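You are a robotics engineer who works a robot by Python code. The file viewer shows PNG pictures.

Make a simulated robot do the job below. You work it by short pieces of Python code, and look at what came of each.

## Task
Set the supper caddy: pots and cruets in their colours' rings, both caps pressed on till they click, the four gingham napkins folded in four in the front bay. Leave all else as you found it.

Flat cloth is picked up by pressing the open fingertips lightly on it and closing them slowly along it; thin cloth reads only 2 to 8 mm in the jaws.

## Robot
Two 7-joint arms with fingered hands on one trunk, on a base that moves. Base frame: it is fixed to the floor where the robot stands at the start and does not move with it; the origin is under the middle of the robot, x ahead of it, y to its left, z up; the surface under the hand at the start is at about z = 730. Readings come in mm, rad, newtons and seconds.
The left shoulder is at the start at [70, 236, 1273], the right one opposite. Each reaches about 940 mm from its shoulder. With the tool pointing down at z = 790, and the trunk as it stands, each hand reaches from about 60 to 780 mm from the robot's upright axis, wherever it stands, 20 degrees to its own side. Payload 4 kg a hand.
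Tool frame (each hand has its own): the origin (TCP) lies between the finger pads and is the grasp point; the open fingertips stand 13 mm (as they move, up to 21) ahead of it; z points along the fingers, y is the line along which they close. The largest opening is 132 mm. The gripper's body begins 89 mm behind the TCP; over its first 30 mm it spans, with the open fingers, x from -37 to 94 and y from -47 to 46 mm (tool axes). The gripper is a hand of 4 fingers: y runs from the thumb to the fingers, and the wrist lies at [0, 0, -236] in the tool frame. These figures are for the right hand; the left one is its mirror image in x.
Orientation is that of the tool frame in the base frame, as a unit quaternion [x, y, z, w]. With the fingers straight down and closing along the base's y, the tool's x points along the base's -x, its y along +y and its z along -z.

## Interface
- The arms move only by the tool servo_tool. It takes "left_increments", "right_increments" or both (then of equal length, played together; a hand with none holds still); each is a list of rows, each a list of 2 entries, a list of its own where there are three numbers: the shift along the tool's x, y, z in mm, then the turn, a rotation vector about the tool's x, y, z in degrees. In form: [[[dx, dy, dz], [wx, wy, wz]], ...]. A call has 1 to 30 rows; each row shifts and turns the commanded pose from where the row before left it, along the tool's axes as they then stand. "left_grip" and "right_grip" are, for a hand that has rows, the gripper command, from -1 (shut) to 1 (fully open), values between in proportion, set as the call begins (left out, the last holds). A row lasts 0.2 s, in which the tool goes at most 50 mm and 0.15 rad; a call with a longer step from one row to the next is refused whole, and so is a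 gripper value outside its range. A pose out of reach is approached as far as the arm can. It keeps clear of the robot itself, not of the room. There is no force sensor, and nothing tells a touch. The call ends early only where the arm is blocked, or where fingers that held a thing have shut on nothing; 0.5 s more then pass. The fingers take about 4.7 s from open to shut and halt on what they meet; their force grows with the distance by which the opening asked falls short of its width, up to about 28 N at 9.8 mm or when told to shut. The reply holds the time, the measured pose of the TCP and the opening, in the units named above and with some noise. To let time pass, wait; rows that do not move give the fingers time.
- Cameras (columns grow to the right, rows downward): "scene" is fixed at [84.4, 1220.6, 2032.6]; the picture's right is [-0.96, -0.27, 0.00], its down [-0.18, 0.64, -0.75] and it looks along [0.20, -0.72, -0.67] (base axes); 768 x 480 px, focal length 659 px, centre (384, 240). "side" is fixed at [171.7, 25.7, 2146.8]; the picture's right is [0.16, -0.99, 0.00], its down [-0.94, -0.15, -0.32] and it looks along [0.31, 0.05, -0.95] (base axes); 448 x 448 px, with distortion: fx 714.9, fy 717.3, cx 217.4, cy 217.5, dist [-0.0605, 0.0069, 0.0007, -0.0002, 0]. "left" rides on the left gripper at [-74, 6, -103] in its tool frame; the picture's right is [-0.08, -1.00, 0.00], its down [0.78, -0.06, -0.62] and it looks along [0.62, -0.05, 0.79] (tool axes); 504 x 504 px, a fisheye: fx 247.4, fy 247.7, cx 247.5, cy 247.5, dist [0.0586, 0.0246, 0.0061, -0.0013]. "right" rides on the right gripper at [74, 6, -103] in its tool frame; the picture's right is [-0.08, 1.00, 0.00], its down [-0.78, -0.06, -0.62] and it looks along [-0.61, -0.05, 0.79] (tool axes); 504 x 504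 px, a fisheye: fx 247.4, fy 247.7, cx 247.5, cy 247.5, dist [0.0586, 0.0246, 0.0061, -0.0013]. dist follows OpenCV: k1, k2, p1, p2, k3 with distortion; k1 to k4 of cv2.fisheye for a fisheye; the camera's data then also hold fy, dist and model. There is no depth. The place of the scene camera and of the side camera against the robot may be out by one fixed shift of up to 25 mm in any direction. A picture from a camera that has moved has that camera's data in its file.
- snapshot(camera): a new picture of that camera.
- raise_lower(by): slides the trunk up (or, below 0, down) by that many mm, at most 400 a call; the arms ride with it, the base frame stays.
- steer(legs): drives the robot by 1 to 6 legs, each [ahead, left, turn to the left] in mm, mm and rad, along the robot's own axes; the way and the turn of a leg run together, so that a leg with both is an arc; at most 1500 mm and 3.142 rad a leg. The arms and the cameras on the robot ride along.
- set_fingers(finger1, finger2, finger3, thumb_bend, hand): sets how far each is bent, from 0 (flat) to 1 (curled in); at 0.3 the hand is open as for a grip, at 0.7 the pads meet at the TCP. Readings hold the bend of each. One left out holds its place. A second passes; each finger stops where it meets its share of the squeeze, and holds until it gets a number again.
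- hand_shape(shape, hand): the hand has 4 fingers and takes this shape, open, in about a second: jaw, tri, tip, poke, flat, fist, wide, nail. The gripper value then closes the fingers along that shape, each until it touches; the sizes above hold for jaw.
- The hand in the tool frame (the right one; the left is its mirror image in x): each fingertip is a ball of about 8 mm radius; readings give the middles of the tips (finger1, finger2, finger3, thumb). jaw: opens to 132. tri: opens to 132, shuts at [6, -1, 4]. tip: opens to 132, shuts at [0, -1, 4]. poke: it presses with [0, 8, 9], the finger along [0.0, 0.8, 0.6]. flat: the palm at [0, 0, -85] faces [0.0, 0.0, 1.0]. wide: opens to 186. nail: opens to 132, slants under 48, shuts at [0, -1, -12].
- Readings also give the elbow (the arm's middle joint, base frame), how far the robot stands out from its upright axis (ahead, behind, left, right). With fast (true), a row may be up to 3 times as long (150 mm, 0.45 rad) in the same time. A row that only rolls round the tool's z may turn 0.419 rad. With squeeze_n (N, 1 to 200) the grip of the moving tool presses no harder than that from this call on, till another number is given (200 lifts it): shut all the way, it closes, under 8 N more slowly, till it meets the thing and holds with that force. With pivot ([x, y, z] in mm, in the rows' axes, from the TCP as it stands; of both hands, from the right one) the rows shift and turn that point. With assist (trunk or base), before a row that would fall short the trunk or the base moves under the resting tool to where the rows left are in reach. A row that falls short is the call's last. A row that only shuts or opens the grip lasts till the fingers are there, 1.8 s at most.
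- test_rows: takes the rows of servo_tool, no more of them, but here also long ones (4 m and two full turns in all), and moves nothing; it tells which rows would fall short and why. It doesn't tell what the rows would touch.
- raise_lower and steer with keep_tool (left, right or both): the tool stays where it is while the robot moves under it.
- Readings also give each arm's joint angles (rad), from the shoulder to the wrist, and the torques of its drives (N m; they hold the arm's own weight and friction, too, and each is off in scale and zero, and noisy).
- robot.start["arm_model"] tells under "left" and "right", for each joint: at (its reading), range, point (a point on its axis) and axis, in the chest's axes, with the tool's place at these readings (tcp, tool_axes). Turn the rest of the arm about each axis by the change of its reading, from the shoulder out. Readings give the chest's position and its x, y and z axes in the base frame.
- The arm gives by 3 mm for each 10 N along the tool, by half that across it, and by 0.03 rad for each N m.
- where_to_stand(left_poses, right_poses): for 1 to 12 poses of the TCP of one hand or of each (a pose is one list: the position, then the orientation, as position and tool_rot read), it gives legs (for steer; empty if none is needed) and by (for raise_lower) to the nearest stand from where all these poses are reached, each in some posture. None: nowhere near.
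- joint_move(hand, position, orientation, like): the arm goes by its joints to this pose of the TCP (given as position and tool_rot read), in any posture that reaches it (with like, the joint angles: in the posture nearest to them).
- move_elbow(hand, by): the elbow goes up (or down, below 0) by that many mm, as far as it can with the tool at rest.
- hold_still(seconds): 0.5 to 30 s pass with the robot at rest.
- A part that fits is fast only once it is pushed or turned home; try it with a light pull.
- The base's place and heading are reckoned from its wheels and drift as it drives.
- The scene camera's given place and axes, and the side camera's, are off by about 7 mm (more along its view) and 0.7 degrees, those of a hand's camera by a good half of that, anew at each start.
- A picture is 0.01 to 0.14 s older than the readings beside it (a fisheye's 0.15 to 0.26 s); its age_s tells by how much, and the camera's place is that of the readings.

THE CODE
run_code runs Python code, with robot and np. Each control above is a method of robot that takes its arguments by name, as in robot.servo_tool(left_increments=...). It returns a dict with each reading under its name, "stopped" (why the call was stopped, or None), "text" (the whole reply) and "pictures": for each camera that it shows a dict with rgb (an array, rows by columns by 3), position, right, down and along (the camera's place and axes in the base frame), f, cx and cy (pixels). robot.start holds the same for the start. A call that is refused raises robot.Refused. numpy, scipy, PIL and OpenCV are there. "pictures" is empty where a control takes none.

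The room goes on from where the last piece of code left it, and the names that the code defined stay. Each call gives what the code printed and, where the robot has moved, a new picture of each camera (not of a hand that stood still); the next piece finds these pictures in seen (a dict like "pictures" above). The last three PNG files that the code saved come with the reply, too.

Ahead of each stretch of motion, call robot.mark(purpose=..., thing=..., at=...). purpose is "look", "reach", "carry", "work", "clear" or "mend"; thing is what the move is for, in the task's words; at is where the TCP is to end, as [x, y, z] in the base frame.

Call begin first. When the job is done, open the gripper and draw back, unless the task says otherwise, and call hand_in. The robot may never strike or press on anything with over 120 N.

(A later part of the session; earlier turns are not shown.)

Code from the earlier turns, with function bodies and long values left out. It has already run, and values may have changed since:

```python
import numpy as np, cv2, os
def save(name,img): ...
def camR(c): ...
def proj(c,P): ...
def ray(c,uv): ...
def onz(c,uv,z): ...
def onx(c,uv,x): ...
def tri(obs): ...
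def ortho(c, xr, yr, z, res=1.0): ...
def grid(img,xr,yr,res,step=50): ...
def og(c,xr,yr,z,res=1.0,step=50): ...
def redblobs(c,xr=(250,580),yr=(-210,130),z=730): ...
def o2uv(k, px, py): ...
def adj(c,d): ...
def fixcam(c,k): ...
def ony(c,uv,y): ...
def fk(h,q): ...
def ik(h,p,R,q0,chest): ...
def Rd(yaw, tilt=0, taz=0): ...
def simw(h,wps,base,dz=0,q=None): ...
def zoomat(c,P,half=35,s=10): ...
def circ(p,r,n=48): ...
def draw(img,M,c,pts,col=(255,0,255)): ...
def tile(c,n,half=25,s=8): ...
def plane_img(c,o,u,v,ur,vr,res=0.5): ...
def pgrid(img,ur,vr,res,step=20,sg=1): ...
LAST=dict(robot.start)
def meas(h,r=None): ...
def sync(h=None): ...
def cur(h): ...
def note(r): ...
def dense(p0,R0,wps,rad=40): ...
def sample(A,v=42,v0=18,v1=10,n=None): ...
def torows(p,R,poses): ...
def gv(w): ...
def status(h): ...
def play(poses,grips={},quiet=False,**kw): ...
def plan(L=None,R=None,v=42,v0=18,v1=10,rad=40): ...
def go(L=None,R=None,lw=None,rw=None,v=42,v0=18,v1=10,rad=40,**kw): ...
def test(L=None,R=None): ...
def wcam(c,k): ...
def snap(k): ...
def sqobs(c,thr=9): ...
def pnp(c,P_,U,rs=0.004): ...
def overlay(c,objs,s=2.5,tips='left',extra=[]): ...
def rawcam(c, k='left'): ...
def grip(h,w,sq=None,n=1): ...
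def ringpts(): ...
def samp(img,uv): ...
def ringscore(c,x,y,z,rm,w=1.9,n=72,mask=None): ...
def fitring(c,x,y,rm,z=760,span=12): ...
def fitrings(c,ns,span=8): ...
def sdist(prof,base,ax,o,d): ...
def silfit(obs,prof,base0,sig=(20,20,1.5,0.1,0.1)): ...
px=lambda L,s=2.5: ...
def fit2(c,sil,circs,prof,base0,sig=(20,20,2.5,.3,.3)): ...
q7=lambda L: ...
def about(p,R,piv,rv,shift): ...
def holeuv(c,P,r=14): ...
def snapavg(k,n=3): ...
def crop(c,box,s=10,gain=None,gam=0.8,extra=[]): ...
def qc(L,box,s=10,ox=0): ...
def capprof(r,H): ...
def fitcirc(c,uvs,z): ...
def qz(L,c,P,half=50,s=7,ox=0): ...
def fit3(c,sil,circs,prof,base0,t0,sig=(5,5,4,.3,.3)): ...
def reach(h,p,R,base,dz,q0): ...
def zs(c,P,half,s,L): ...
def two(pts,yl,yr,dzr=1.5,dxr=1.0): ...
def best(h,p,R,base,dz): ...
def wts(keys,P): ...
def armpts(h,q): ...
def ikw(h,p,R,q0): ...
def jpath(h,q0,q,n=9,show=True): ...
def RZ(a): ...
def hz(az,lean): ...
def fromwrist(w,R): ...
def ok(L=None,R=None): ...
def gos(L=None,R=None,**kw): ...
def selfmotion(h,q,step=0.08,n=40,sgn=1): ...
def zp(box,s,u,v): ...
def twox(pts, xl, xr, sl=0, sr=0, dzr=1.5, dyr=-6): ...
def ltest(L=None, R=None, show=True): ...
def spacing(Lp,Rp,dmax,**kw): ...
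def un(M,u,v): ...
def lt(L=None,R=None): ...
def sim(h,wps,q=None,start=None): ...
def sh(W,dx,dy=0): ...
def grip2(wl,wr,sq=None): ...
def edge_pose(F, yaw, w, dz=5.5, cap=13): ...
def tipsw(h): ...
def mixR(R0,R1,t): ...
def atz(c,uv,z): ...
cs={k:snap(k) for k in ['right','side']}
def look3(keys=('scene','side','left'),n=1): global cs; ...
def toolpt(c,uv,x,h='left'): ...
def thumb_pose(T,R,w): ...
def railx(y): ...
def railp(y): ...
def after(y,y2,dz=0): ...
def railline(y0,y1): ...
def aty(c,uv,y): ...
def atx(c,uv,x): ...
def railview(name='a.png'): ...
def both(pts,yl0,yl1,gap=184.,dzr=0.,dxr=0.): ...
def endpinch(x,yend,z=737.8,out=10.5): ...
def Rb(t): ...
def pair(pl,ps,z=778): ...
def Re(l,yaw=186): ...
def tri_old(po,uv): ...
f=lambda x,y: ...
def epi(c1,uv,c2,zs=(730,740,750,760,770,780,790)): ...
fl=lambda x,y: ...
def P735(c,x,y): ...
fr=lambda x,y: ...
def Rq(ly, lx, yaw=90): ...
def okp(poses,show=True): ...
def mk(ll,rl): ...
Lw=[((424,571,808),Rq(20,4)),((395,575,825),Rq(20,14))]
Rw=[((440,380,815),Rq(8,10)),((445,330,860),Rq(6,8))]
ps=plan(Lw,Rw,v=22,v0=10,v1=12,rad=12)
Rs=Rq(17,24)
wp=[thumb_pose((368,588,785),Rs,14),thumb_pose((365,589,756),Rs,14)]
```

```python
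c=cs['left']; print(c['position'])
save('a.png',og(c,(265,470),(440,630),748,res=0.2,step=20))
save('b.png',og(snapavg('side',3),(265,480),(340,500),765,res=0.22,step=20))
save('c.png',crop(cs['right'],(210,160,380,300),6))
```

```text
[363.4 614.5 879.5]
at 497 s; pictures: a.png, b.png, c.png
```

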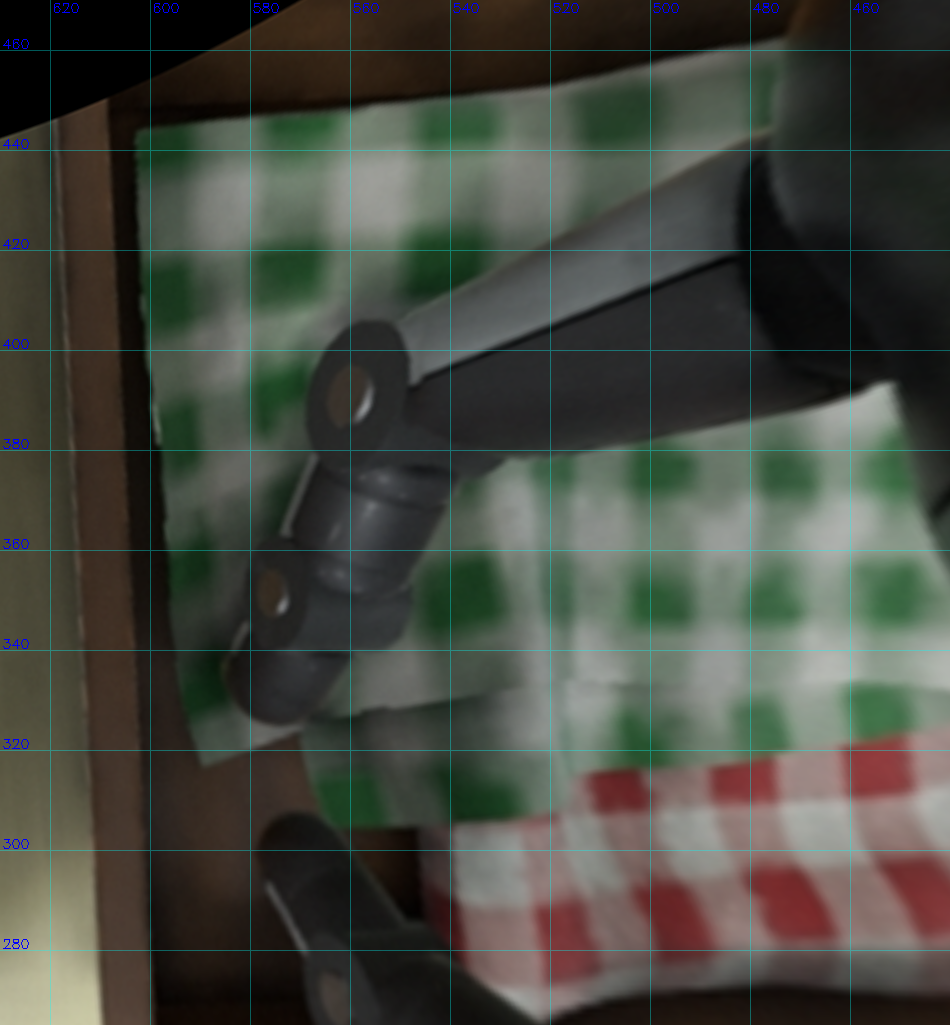

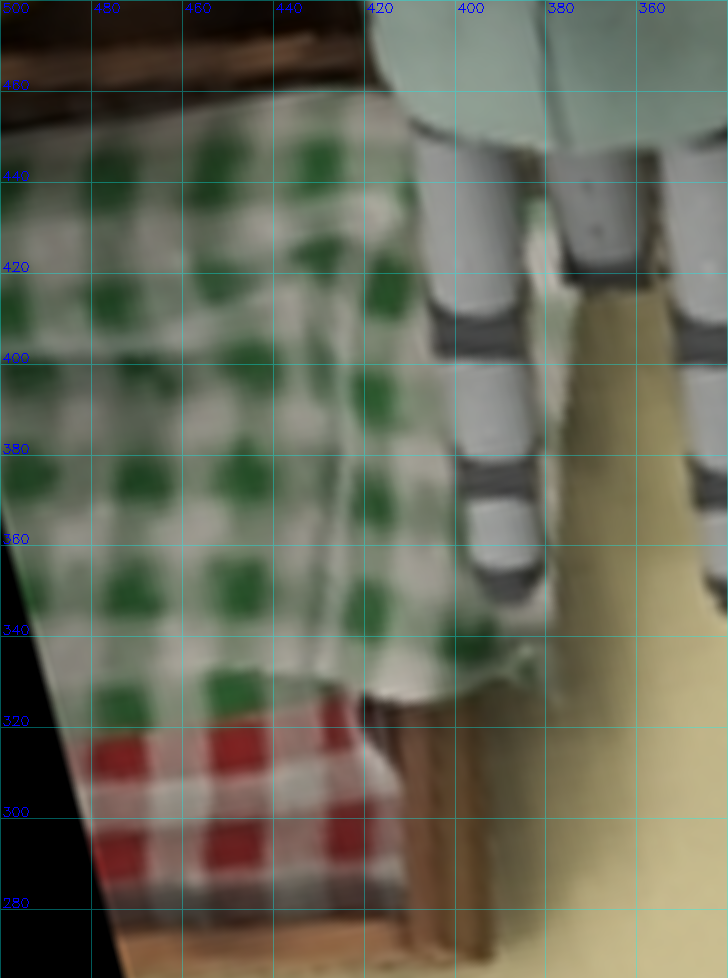

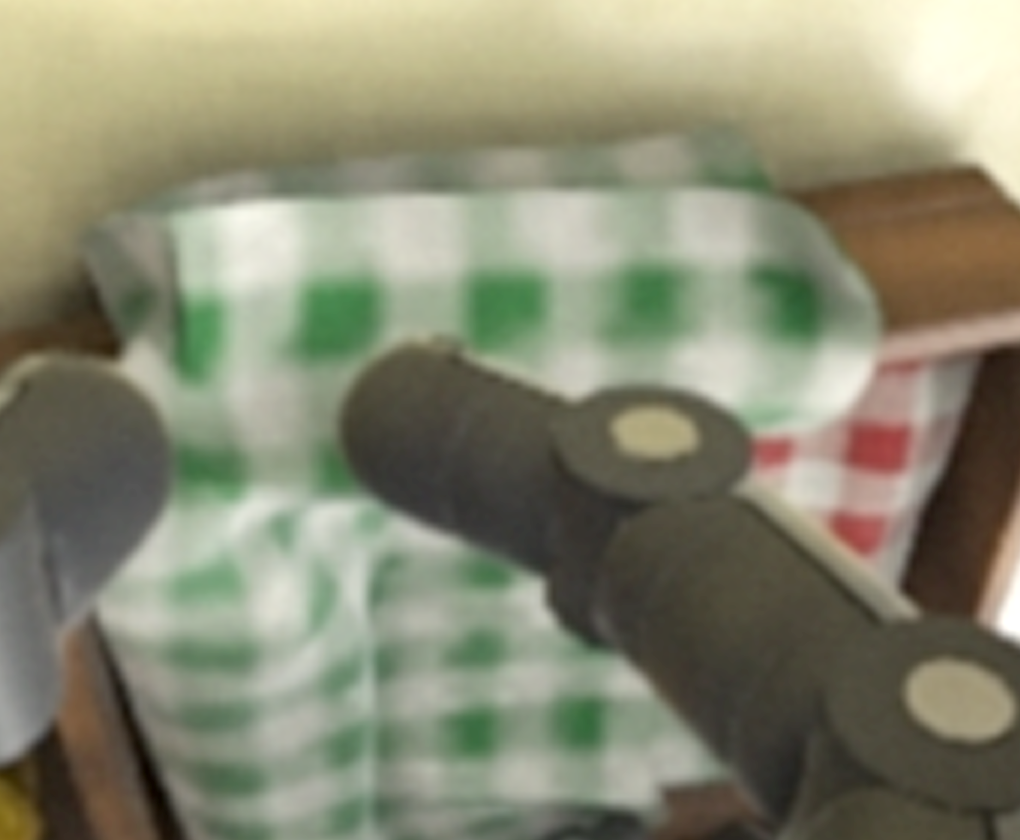

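```python
cr=cs['right']; csd=snapavg('side',3); csc=cs['scene']; print(cr['position'],csd['position'])
f=lambda x,y:(210+x/6,160+y/6)
for n,uv in (('top edge mid',f(470,194)),('bot edge mid',f(470,152)),('bot corner',f(740,128)),('crease end',f(80,245)),('cell c2 r6',f(505,310)),('cell c2 r4',f(650,300)),('wall top outer',f(950,333)),('wall base',f(900,178))):
    print(n,[atz(cr,uv,z).round().tolist() for z in (727,740,750,760,770,780)])
def P(c,x,y,z): return proj(c,np.array([x,y,z],float))[0]
print(tri([(cr,f(785,300)),(csd,P(csd,338,397,765))]))
for x,y in ((400,376),(420,374),(345,378)):
    print('side',[atz(csd,P(csd,x,y,765),z).round().tolist() for z in (740,750,760,770)])
save('a.png',crop(csd,(20,260,100,360),10))
```

```text
[453.7 246.8 955.2] [ 174.2   37.7 2141.4]
top edge mid [[383.0, 390.0, 727.0], [387.0, 382.0, 740.0], [390.0, 376.0, 750.0], [394.0, 370.0, 760.0], [397.0, 363.0, 770.0], [400.0, 357.0, 780.0]]
bot edge mid [[384.0, 381.0, 727.0], [388.0, 374.0, 740.0], [391.0, 368.0, 750.0], [394.0, 362.0, 760.0], [397.0, 356.0, 770.0], [400.0, 350.0, 780.0]]
bot corner [[330.0, 382.0, 727.0], [337.0, 374.0, 740.0], [343.0, 368.0, 750.0], [348.0, 362.0, 760.0], [353.0, 356.0, 770.0], [359.0, 350.0, 780.0]]
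crease end [[456.0, 390.0, 727.0], [455.0, 382.0, 740.0], [455.0, 376.0, 750.0], [455.0, 370.0, 760.0], [455.0, 363.0, 770.0], [455.0, 357.0, 780.0]]
cell c2 r6 [[375.0, 418.0, 727.0], [380.0, 408.0, 740.0], [383.0, 401.0, 750.0], [386.0, 393.0, 760.0], [390.0, 386.0, 770.0], [393.0, 378.0, 780.0]]
cell c2 r4 [[344.0, 420.0, 727.0], [350.0, 410.0, 740.0], [355.0, 402.0, 750.0], [360.0, 395.0, 760.0], [365.0, 387.0, 770.0], [370.0, 380.0, 780.0]]
wall top outer [[268.0, 439.0, 727.0], [279.0, 428.0, 740.0], [287.0, 419.0, 750.0], [295.0, 411.0, 760.0], [303.0, 403.0, 770.0], [311.0, 394.0, 780.0]]
wall base [[292.0, 396.0, 727.0], [301.0, 388.0, 740.0], [308.0, 381.0, 750.0], [315.0, 375.0, 760.0], [322.0, 368.0, 770.0], [329.0, 362.0, 780.0]]
(array([337.1, 395.8, 765.2]), [np.float64(1.4257963506281885), np.float64(1.4257963506282108)])
side [[404.0, 382.0, 740.0], [402.0, 380.0, 750.0], [401.0, 377.0, 760.0], [399.0, 375.0, 770.0]]
side [[424.0, 380.0, 740.0], [423.0, 378.0, 750.0], [421.0, 375.0, 760.0], [419.0, 373.0, 770.0]]
side [[348.0, 384.0, 740.0], [347.0, 382.0, 750.0], [346.0, 379.0, 760.0], [344.0, 377.0, 770.0]]
at 497 s; pictures: a.png
```

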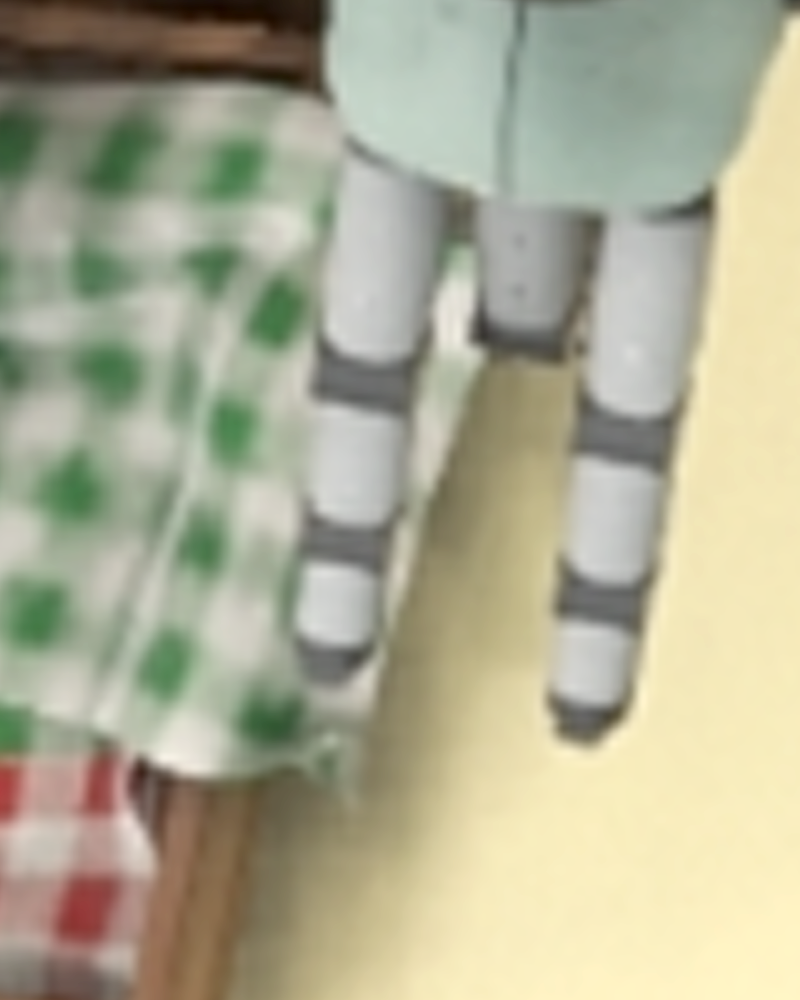

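```python
def Ry(l,yaw=183,lx=0): # lean l towards the bay's +y
    return Rd(yaw,l,93) if l>=0 else Rd(yaw,-l,273)
for h,yaw in (('right',183),('right',3),('left',183)):
    print('==',h,yaw)
    p0,R0=cur(h)
    wp=[((400,400 if h=='left' else 320,860),mixR(R0,Ry(45,yaw),0.5)),((385,345,790),Ry(45,yaw)),((385,375,762),Ry(45,yaw)),((385,380,800),Ry(45,yaw)),((380,440,870),Ry(30,yaw)),((376,520,840),Ry(20,yaw)),((372,575,790),Ry(15 if h=='right' else 0,yaw))]
    sim(h,wp)
print(robot.start['arm_model']['right'] if 0 else [ (j['range']) for j in robot.start['arm_model']['right']['joints']] if 'joints' in robot.start['arm_model']['right'] else robot.start['arm_model']['right'].keys())
```

```text
== right 183
[400, 320, 860] err 0 [1.46, 0.09, -2.17, 1.82, -0.57, -0.33, -0.78] elb [442, -41, 1298] wr [407, 192, 1144]
[385, 345, 790] err 0 [1.3, 0.08, -2.49, 1.59, 0.15, -0.11, -1.85] elb [427, -45, 1237] wr [405, 122, 1010]
[385, 375, 762] err 0 [1.21, -0.0, -2.48, 1.43, 0.14, -0.08, -1.84] elb [415, -17, 1209] wr [403, 152, 983]
[385, 380, 800] err 0 [1.3, 0.01, -2.45, 1.55, 0.1, -0.13, -1.8] elb [427, -22, 1238] wr [406, 157, 1020]
[380, 440, 870] err 0 [1.52, -0.23, -2.25, 1.58, -0.38, -0.14, -1.43] elb [429, 66, 1318] wr [399, 285, 1143]
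[376, 520, 840] err 6 [0.79, -0.38, -1.36, 0.97, -1.08, -0.69, -2.26] elb [323, 120, 1139] wr [419, 383, 1107]
[372, 575, 790] err 62 [0.51, -0.38, -1.22, 0.95, -0.74, -0.94, -2.74] elb [261, 119, 1088] wr [374, 372, 1036]
== right 3
[400, 320, 860] err 0 [1.18, 0.22, -1.76, 1.59, -0.9, -0.04, 0.43] elb [415, -82, 1216] wr [473, 181, 1133]
[385, 345, 790] err 0 [0.77, 0.37, -1.65, 1.57, -0.48, -0.19, 0.7] elb [332, -133, 1112] wr [407, 116, 1004]
[385, 375, 762] err 0 [0.74, 0.26, -1.67, 1.41, -0.44, -0.16, 0.67] elb [329, -96, 1099] wr [405, 147, 977]
[385, 380, 800] err 0 [0.78, 0.28, -1.64, 1.53, -0.5, -0.22, 0.74] elb [339, -104, 1110] wr [409, 151, 1012]
[380, 440, 870] err 0 [0.96, -0.01, -1.57, 1.5, -0.94, -0.46, 1.15] elb [383, -2, 1156] wr [420, 276, 1128]
[376, 520, 840] err 6 [0.79, -0.38, -1.36, 0.97, -1.08, -0.7, 0.88] elb [323, 120, 1139] wr [419, 383, 1106]
[372, 575, 790] err 62 [0.51, -0.38, -1.22, 0.95, -0.74, -0.94, 0.4] elb [261, 119, 1088] wr [374, 372, 1036]
== left 183
[400, 400, 860] err 0 [1.46, 0.24, -2.17, 1.78, -1.45, -0.11, 0.81] elb [436, 490, 1299] wr [447, 259, 1137]
[385, 345, 790] err 0 [1.27, -0.34, -2.54, 1.27, -1.45, 0.11, 1.76] elb [396, 300, 1233] wr [388, 124, 1013]
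[385, 375, 762] err 0 [1.2, -0.27, -2.55, 1.23, -1.43, 0.02, 1.72] elb [395, 323, 1210] wr [395, 153, 985]
[385, 380, 800] err 0 [1.31, -0.24, -2.51, 1.4, -1.45, 0.05, 1.79] elb [412, 333, 1244] wr [393, 158, 1023]
[380, 440, 870] err 0 [1.61, 0.16, -2.42, 1.98, -1.28, -0.15, 1.84] elb [443, 470, 1345] wr [399, 281, 1140]
[376, 520, 840] err 0 [1.64, 0.54, -2.55, 2.05, -1.04, -0.37, 1.5] elb [405, 596, 1350] wr [410, 418, 1132]
[372, 575, 790] err 0 [1.57, 1.05, -2.55, 1.92, -0.63, -0.28, 0.77] elb [285, 725, 1328] wr [386, 591, 1102]
dict_keys(['at', 'range', 'point', 'axis', 'slides', 'tcp', 'tool_axes'])
at 497 s; pictures: none, as the robot has not moved
```

```python
robot.mark(purpose='clear',thing='green napkin',at=[350,520,850])
Lw=[(cur('left')[0]+np.array([2,-1,22]),Rs),((350,520,860),Rq(20,8,125))]
Rw=[((460,280,890),Rq(4,6)),((540,-40,1010),Rd(90,10,0))]
ps=plan(Lw,Rw,v=45,v0=8,v1=20,rad=15)
sim('right',Rw); print(len(ps['left']))
assert okp(ps); play(ps)
r=note(robot.hand_shape(shape='jaw',hand='left')); print(r['left_gripper_width'],r['left_fingertips'],r['clock'])
look3(('left','scene','side'),2)
save('a.png',og(cs['left'],(265,480),(350,630),752,res=0.25,step=20))
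p0,R0=cur('left')
wp=[((375,420,865),mixR(R0,Ry(40),0.6)),((385,385,815),Ry(40))]
print(okp(plan(wp+[((385,388,770),Ry(40))])))
```

```text
[460, 280, 890] err 0 [1.48, -0.03, -1.96, 1.45, -1.11, 0.07, -0.07] elb [442, 2, 1312] wr [488, 258, 1203]
[540, -40, 1010] err 0 [1.85, 0.81, -2.06, 2.0, -1.17, -0.1, -0.42] elb [352, -271, 1411] wr [492, -43, 1321]
13
left at [349.7 520.4 860.3] off cmd [-0.3  0.4  0.3] ang 0.4 w 14.4 bend [0.01, 0.66, 0.04, 0.66] q [1.48, 0.72, -2.22, 2.07, -1.35, -0.33, 0.43] elb [367.0, 654.0, 1310.0] t 501.2
right at [ 541.7  -38.  1011.2] off cmd [1.7 2.  1.2] ang 0.3 w 14.8 bend [0.02, 0.66, 0.05, 0.65] q [1.86, 0.81, -2.06, 2.01, -1.17, -0.1, -0.42] elb [348.0, -261.0, 1413.0] t 501.2
132.0 [[-23.5, 74.3, 5.1], [-0.5, 72.2, 5.8], [23.4, 77.3, 4.3], [0.0, -71.3, 5.3]] 502.1
True
at 502 s; pictures: scene, right, left, side, a.png
```

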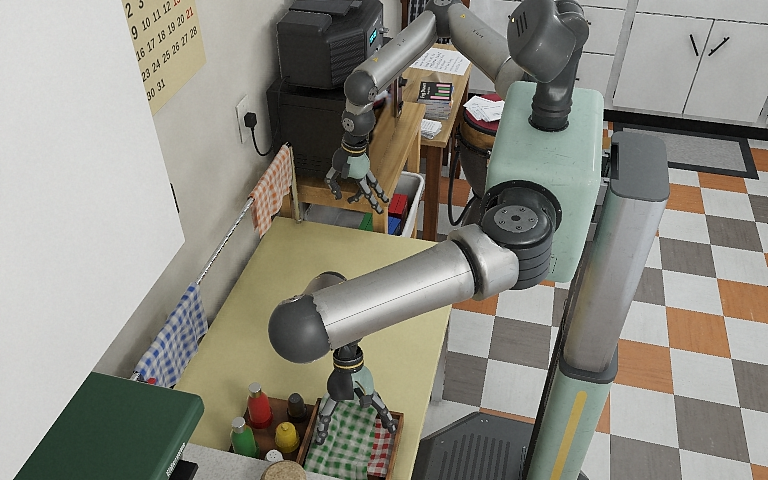

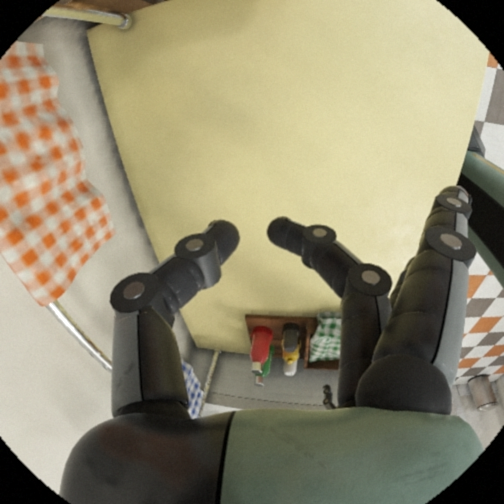

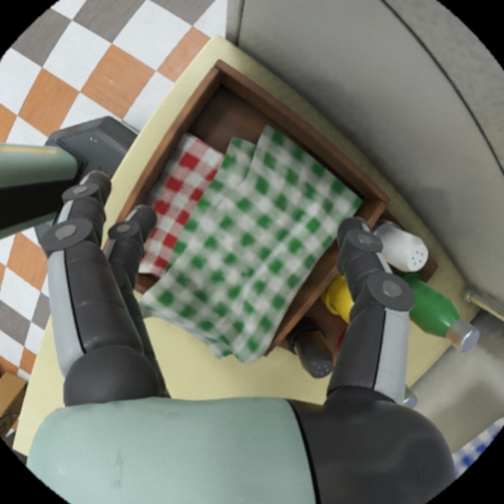

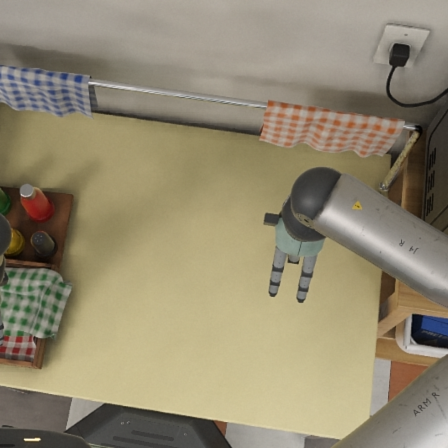

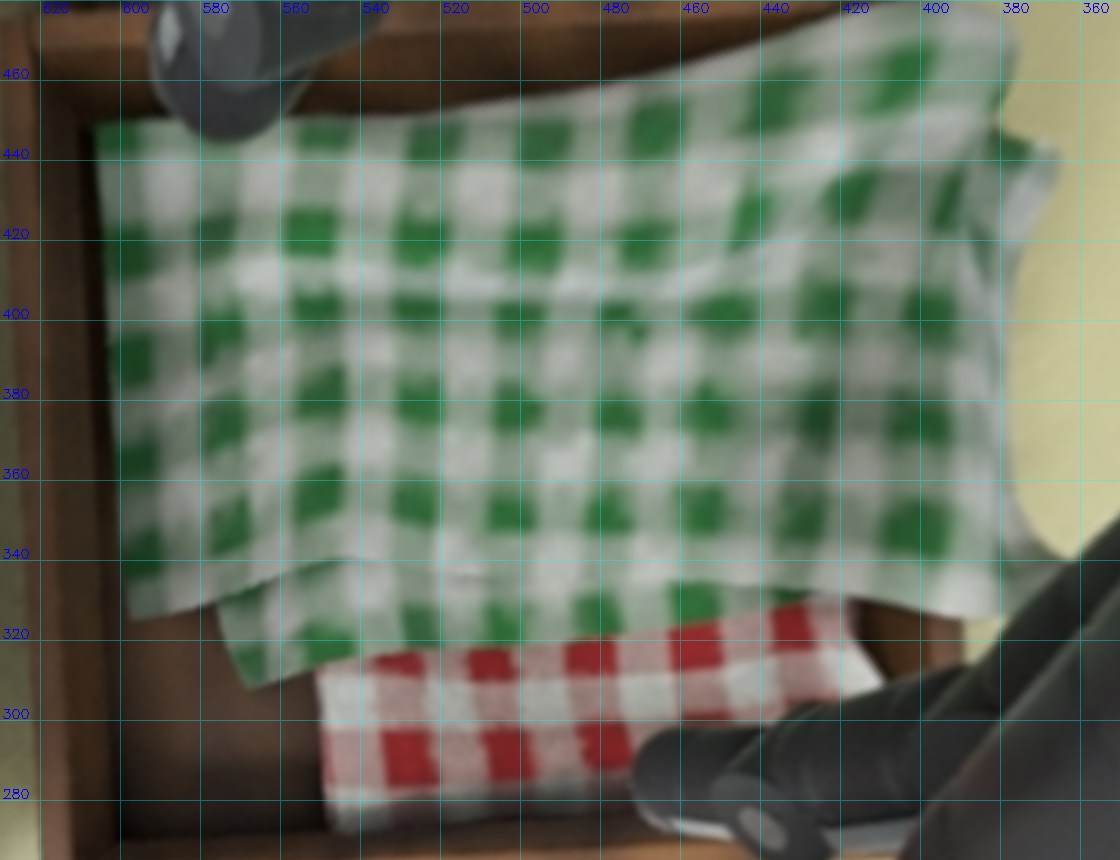

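```python
def finger_pose(F,R,w): return (np.array(F,float)-R@np.array([0,8+w*0.5,5.0]),R)
robot.mark(purpose='reach',thing='green napkin (overhanging right end)',at=[388,400,790])
p0,R0=cur('left'); R40=Ry(42)
wp=[((372,430,868),mixR(R0,R40,0.6)),finger_pose((388,345,795),R40,70),finger_pose((389,348,765),R40,70)]
print([w[0].round() for w in wp])
ps=plan(wp,None,v=36,v0=16,v1=9,rad=30); assert okp(ps); play(ps,{'left':gv(70)}); tipsw('left')
look3(('left','scene','side'),3); c=cs['left']; print(c['position'])
save('a.png',crop(c,(120,60,400,360),3.6))
```

```text
Traceback (most recent call last):
  File "code268", line 5, in <module>
    print([w[0].round() for w in wp])
           ^^^^^^^^^^
AttributeError: 'tuple' object has no attribute 'round'. Did you mean: 'count'?
at 502 s; pictures: none, as the robot has not moved
```

```python
print([np.round(w[0]) for w in wp])
ps=plan(wp,None,v=36,v0=16,v1=9,rad=30); assert okp(ps); play(ps,{'left':gv(70)}); tipsw('left')
look3(('left','scene','side'),3); c=cs['left']; print(c['position'])
save('a.png',crop(c,(120,60,400,360),3.6))
```

```text
[array([372, 430, 868]), array([387., 374., 827.]), array([388., 377., 797.])]
left at [387.6 377.4 798.5] off cmd [0.1 0.8 1. ] ang 0.3 w 70.4 bend [0.49, 0.49, 0.49, 0.48] q [1.36, -0.23, -2.52, 1.47, -1.38, 0.05, 1.82] elb [415.0, 347.0, 1257.0] t 505.8
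tool [-0.6 42.5  5.1] [ -0.2 -44.8   4.3] world F [388.5 349.1 766.4] T [385.4 413.6 825.2]
[321.2 301.1 871.8]
at 506 s; pictures: scene, left, side, a.png
```

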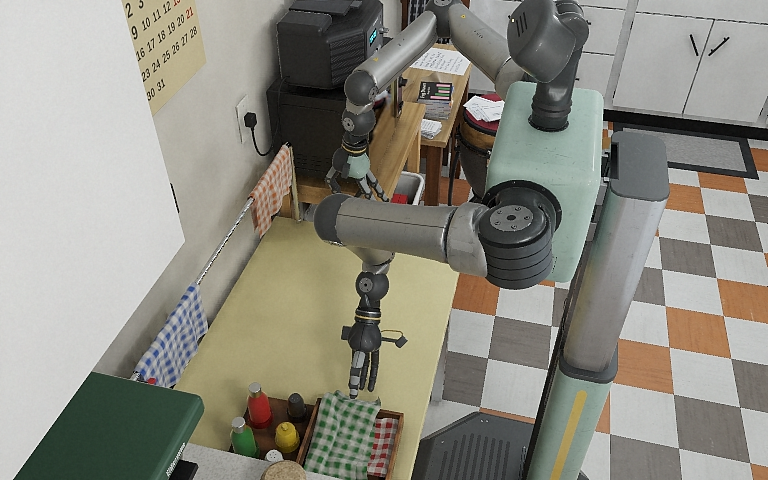

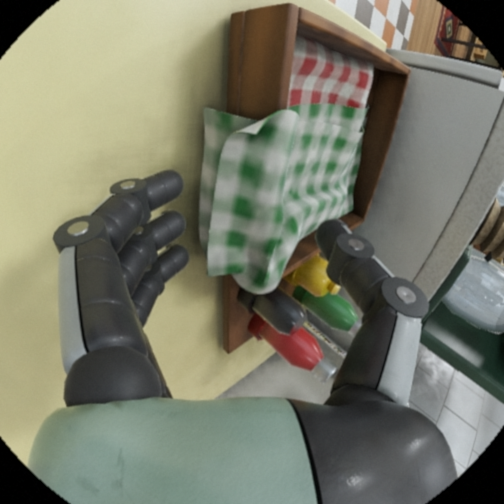

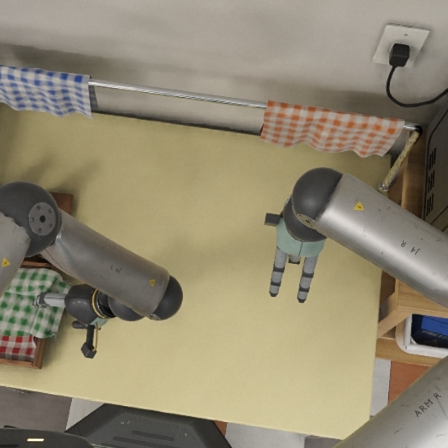

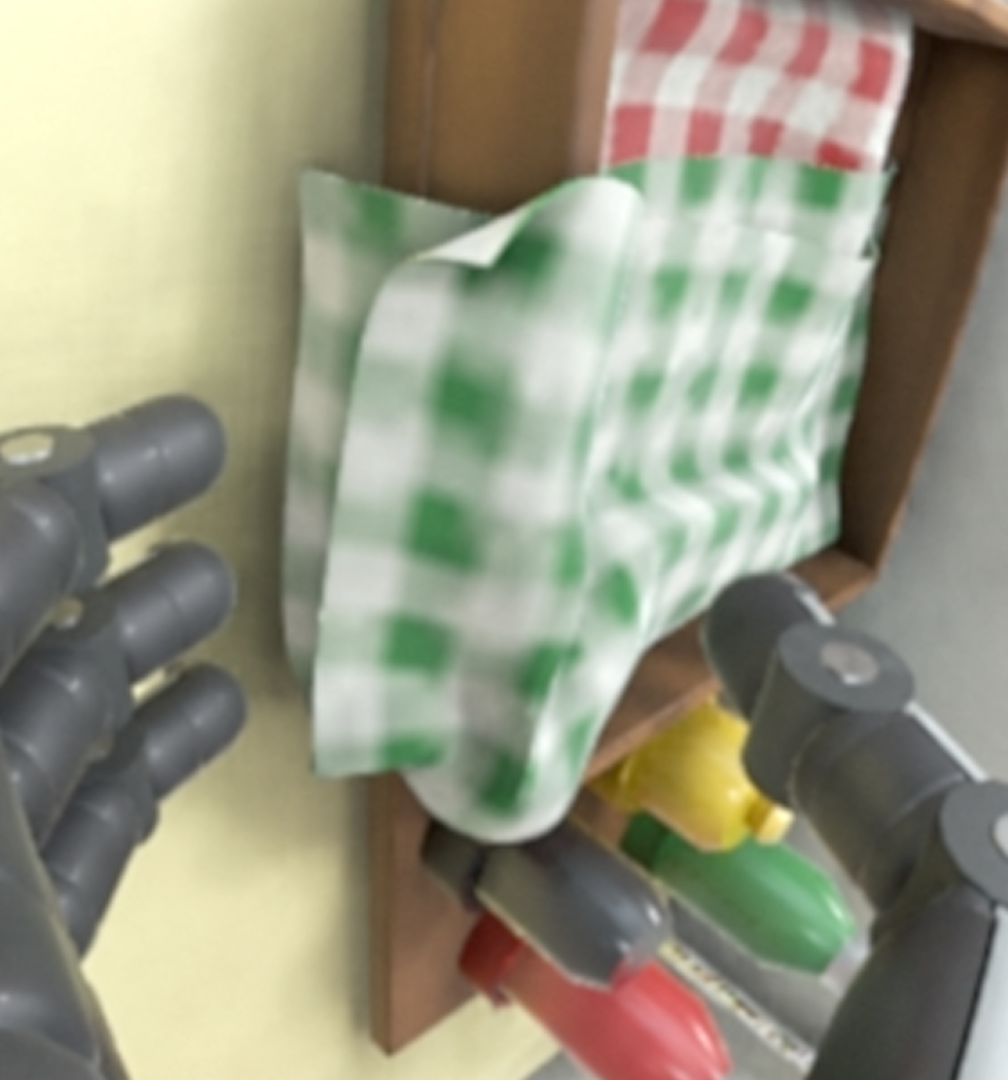

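```python
f=lambda x,y:(120+x/3.6,60+y/3.6); fr=lambda x,y:(210+x/6,160+y/6)
for n,a,b in (('bot corner',f(303,172),fr(740,128)),('cell r2',f(520,258),fr(785,300)),('cell r4',f(470,402),fr(650,300)),('cell r6',f(440,528),fr(505,310)),('cell r8',f(415,640),fr(340,318)),('wall base',f(385,0),None)):
    if b is not None: print(n,tri([(c,a),(cr,b)]))
for n,uv in (('bot edge',f(285,500)),('top edge',f(332,510)),('wall base',f(385,100)),('wall top',f(580,100))):
    print(n,[atz(c,uv,z).round().tolist() for z in (727,735,740,745,750,760,777)])
save('a.png',og(cs['side'],(290,480),(340,460),750,res=0.18,step=20))
```

```text
bot corner (array([334.1, 381.8, 738.1]), [np.float64(5.670549883161482), np.float64(5.670549883161529)])
cell r2 (array([341.8, 390.2, 780.2]), [np.float64(6.109427910291997), np.float64(6.1094279102921)])
cell r4 (array([364.6, 390.1, 775. ]), [np.float64(5.401394934617282), np.float64(5.401394934617392)])
cell r6 (array([388.3, 391.4, 770.7]), [np.float64(5.093462814917801), np.float64(5.093462814917791)])
cell r8 (array([414.6, 392.9, 765.4]), [np.float64(5.322145586610707), np.float64(5.322145586610494)])
bot edge [[401.0, 395.0, 727.0], [397.0, 389.0, 735.0], [394.0, 386.0, 740.0], [391.0, 383.0, 745.0], [388.0, 380.0, 750.0], [383.0, 373.0, 760.0], [373.0, 362.0, 777.0]]
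top edge [[406.0, 407.0, 727.0], [402.0, 401.0, 735.0], [399.0, 397.0, 740.0], [396.0, 394.0, 745.0], [393.0, 390.0, 750.0], [387.0, 383.0, 760.0], [377.0, 370.0, 777.0]]
wall base [[321.0, 413.0, 727.0], [321.0, 407.0, 735.0], [321.0, 403.0, 740.0], [321.0, 399.0, 745.0], [321.0, 395.0, 750.0], [321.0, 388.0, 760.0], [321.0, 374.0, 777.0]]
wall top [[316.0, 468.0, 727.0], [316.0, 459.0, 735.0], [316.0, 453.0, 740.0], [316.0, 447.0, 745.0], [317.0, 441.0, 750.0], [317.0, 430.0, 760.0], [318.0, 410.0, 777.0]]
at 506 s; pictures: a.png
```

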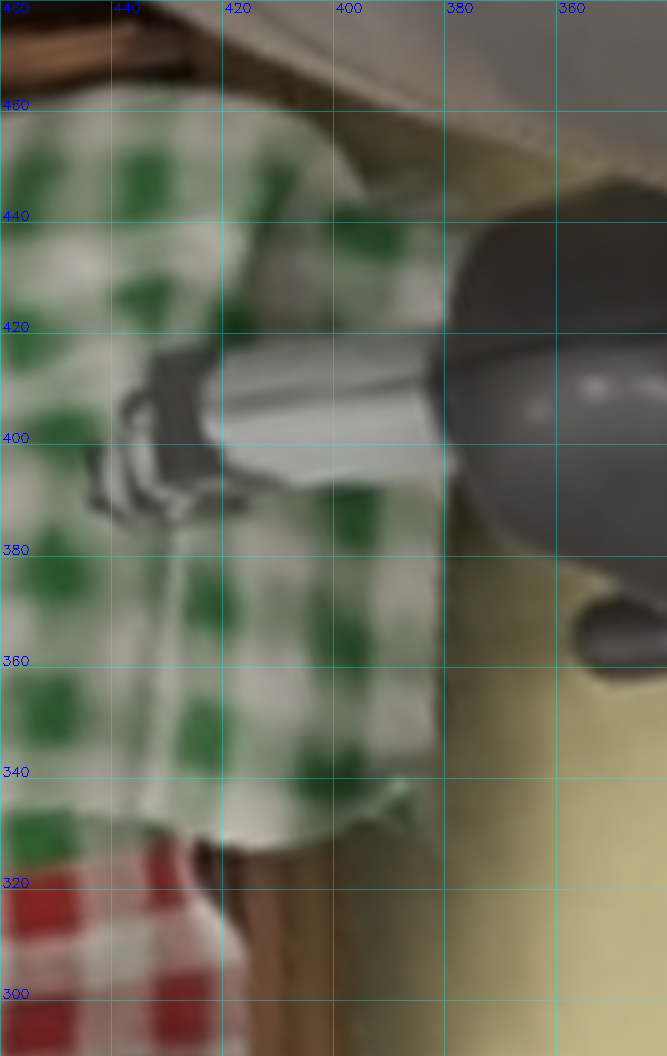

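```python
seq=[(387,356,752),(386,364,741),(386,370,738),(386,377,737.5),(386,384,738),(386,390,739.5)]
ps={'left':[finger_pose(F,R40,70) for F in seq]}; assert okp(ps); play(ps); tipsw('left'); print(LAST['left_fingertips'])
look3(('left',),3); c=cs['left']
save('a.png',crop(c,(100,80,340,340),4.2))
```

```text
left at [384.1 419.6 772.8] off cmd [-0.4  1.   0.8] ang 0.3 w 70.4 bend [0.49, 0.49, 0.49, 0.48] q [1.31, -0.15, -2.57, 1.47, -1.32, -0.03, 1.8] elb [417.0, 373.0, 1241.0] t 507.5
tool [-0.6 42.5  5.1] [ -0.2 -44.8   4.3] world F [385.  391.3 740.7] T [381.9 455.8 799.5]
[[-23.4, 42.1, 4.9], [-0.6, 42.5, 5.1], [22.7, 43.0, 5.0], [-0.2, -44.8, 4.3]]
at 508 s; pictures: scene, left, side, a.png
```

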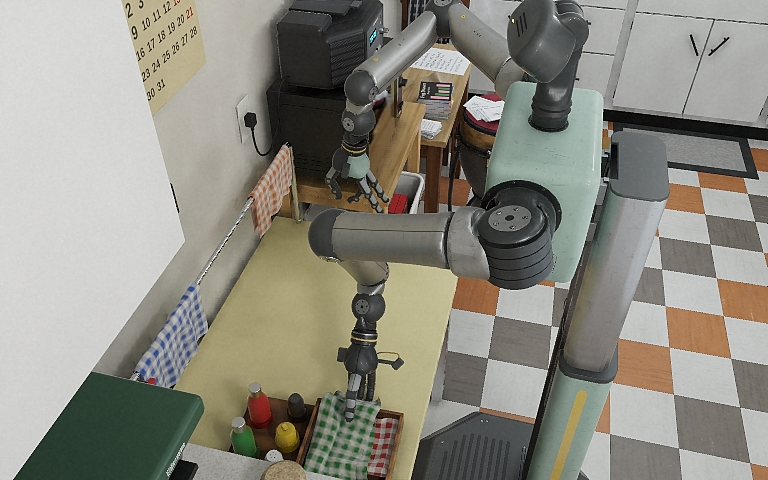

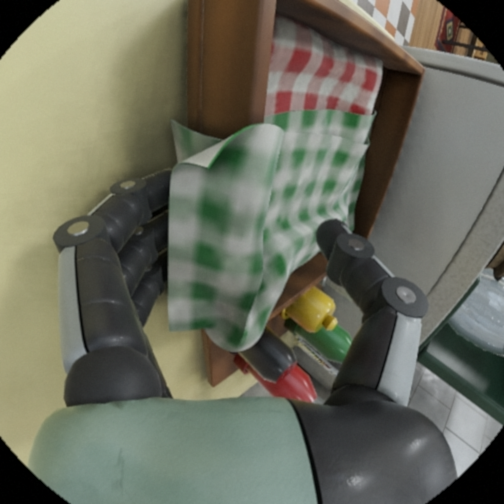

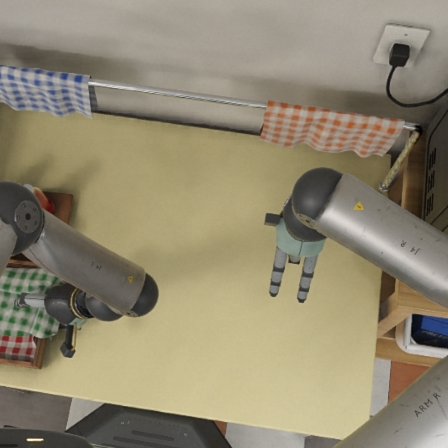

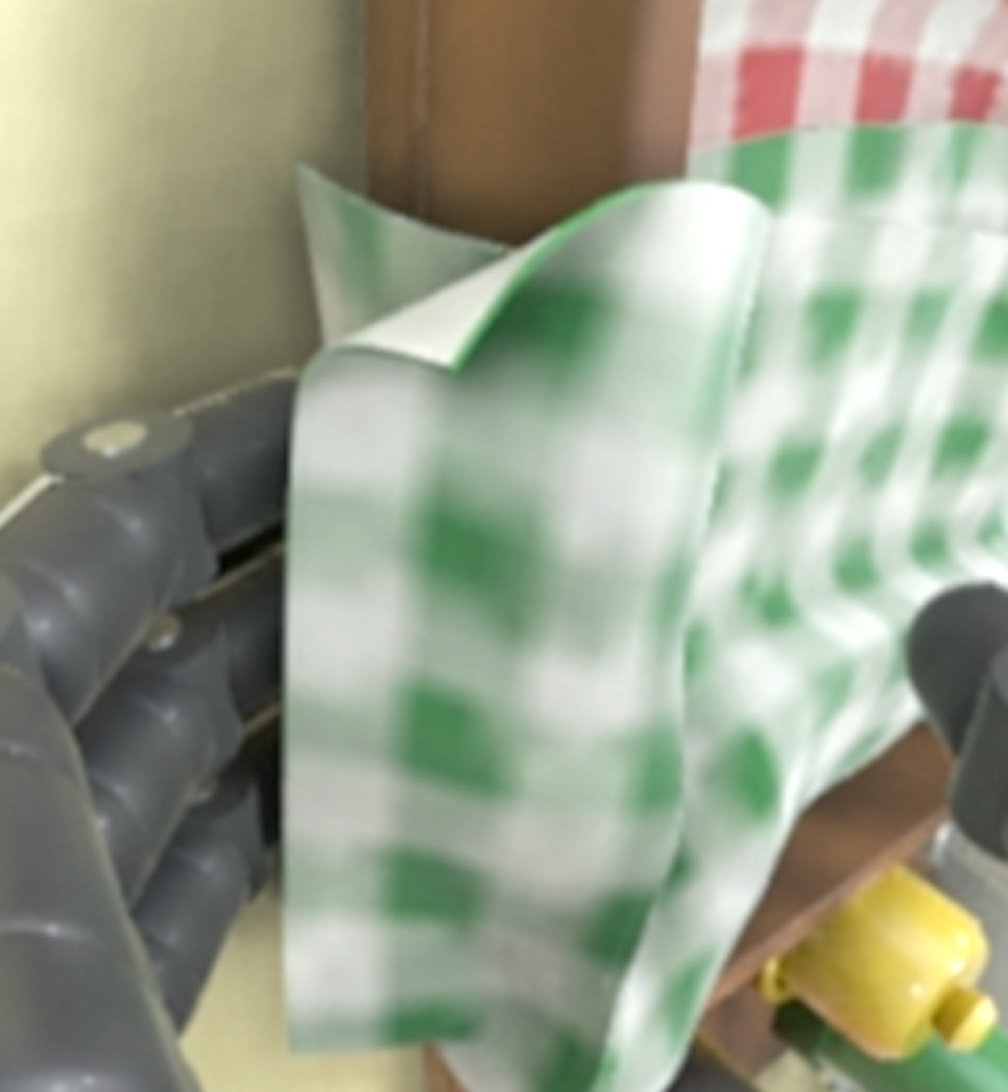

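```python
seq=[(386,391,747),(386,390,756),(386,387,765),(386,384,773)]
ps={'left':[finger_pose(F,R40,70) for F in seq]}; assert okp(ps); play(ps); tipsw('left')
look3(('left','scene'),3); c=cs['left']
save('a.png',crop(c,(100,80,340,340),4.2)); save('b.png',crop(cs['scene'],(310,350,410,440),9))
```

```text
left at [384.5 413.3 806.2] off cmd [-0.   0.7  0.7] ang 0.3 w 70.4 bend [0.49, 0.49, 0.49, 0.48] q [1.39, -0.13, -2.52, 1.58, -1.37, -0.01, 1.84] elb [425.0, 378.0, 1266.0] t 508.8
tool [-0.6 42.5  5.1] [ -0.2 -44.8   4.3] world F [385.4 385.  774.1] T [382.3 449.5 832.9]
at 509 s; pictures: scene, left, side, a.png, b.png
```

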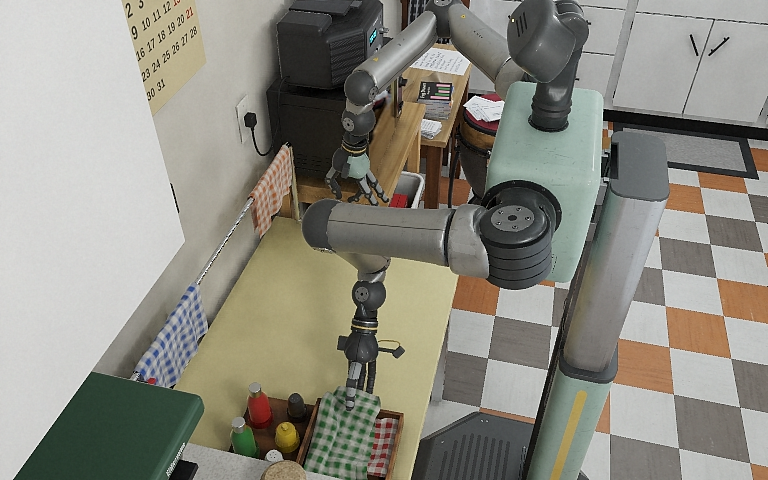

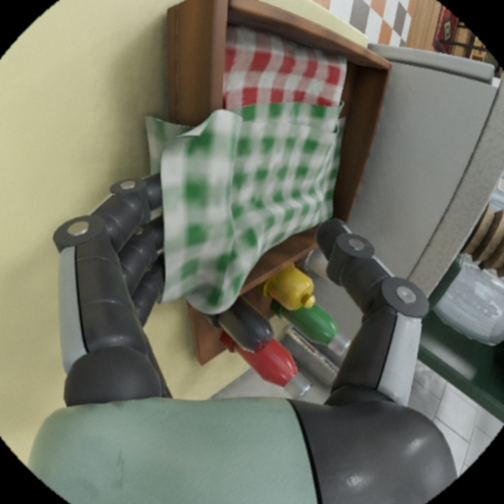

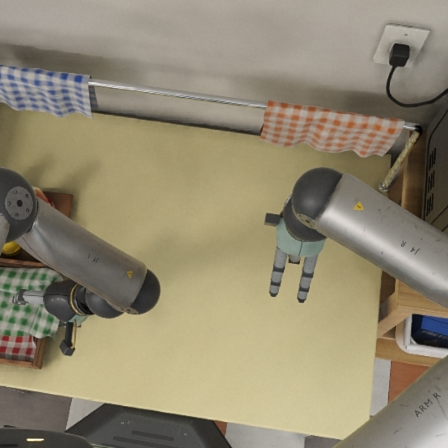

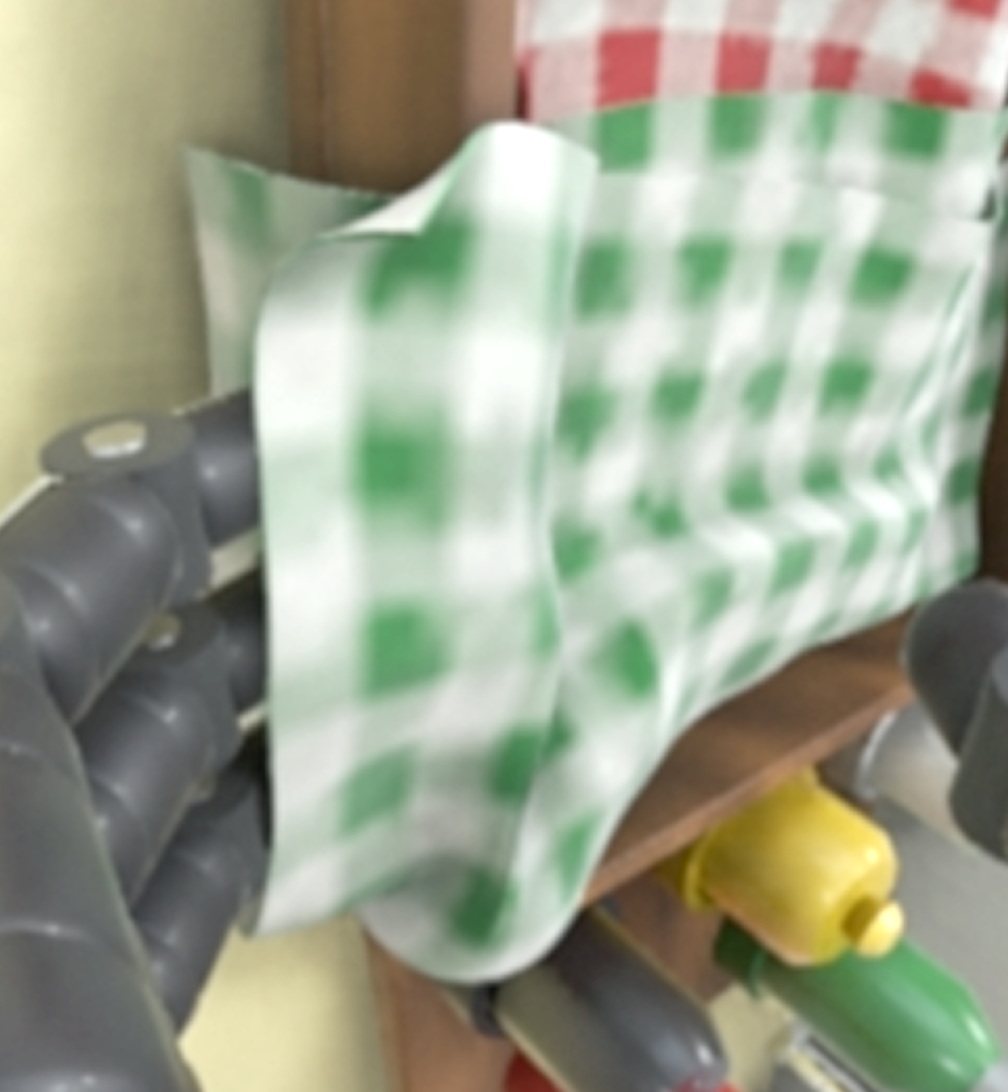

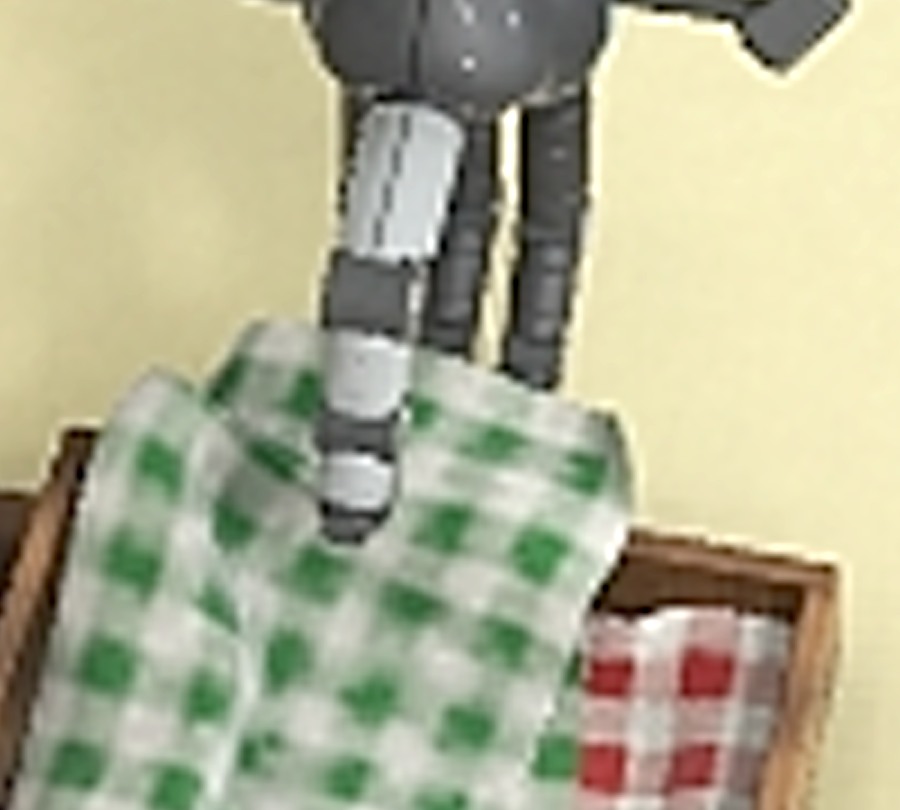

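```python
robot.mark(purpose='mend',thing='green napkin (shorten the overhang)',at=[420,505,775])
Rp=Rd(183,np.hypot(12,8),93+np.degrees(np.arctan2(8,12)))   # lean 12 to +y, 8 to -x
for t in [(-23,43,5),(0,43,5),(23,43,5),(0,-45,4)]: print((finger_pose((419,447,760.5),Rp,70)[0]+Rp@np.array(t)).round())
wp=[finger_pose((388,364,774),R40,70),finger_pose((398,372,812),Ry(34),70),finger_pose((417,440,806),Rp,70),finger_pose((419,447,761),Rp,70)]
ps=plan(wp,None,v=26,v0=10,v1=6,rad=18); assert okp(ps); play(ps); tipsw('left'); print(LAST['left_fingertips'])
look3(('left','side'),2); save('a.png',crop(cs['left'],(20,80,400,400),2.8))
```

```text
[396. 445. 764.]
[419. 447. 760.]
[442. 449. 757.]
[416. 533. 780.]
left at [418.  490.2 775.1] off cmd [-0.2  2.2  0.3] ang 0.3 w 70.4 bend [0.49, 0.49, 0.49, 0.48] q [1.35, 0.63, -2.2, 1.68, -1.08, -0.22, 1.12] elb [378.0, 627.0, 1270.0] t 511.5
tool [-0.6 42.5  5.1] [ -0.2 -44.8   4.3] world F [418.3 449.6 761.6] T [415.4 534.9 780.1]
[[-23.4, 42.1, 4.9], [-0.6, 42.5, 5.1], [22.7, 43.0, 5.0], [-0.2, -44.8, 4.3]]
at 512 s; pictures: scene, left, side, a.png
```

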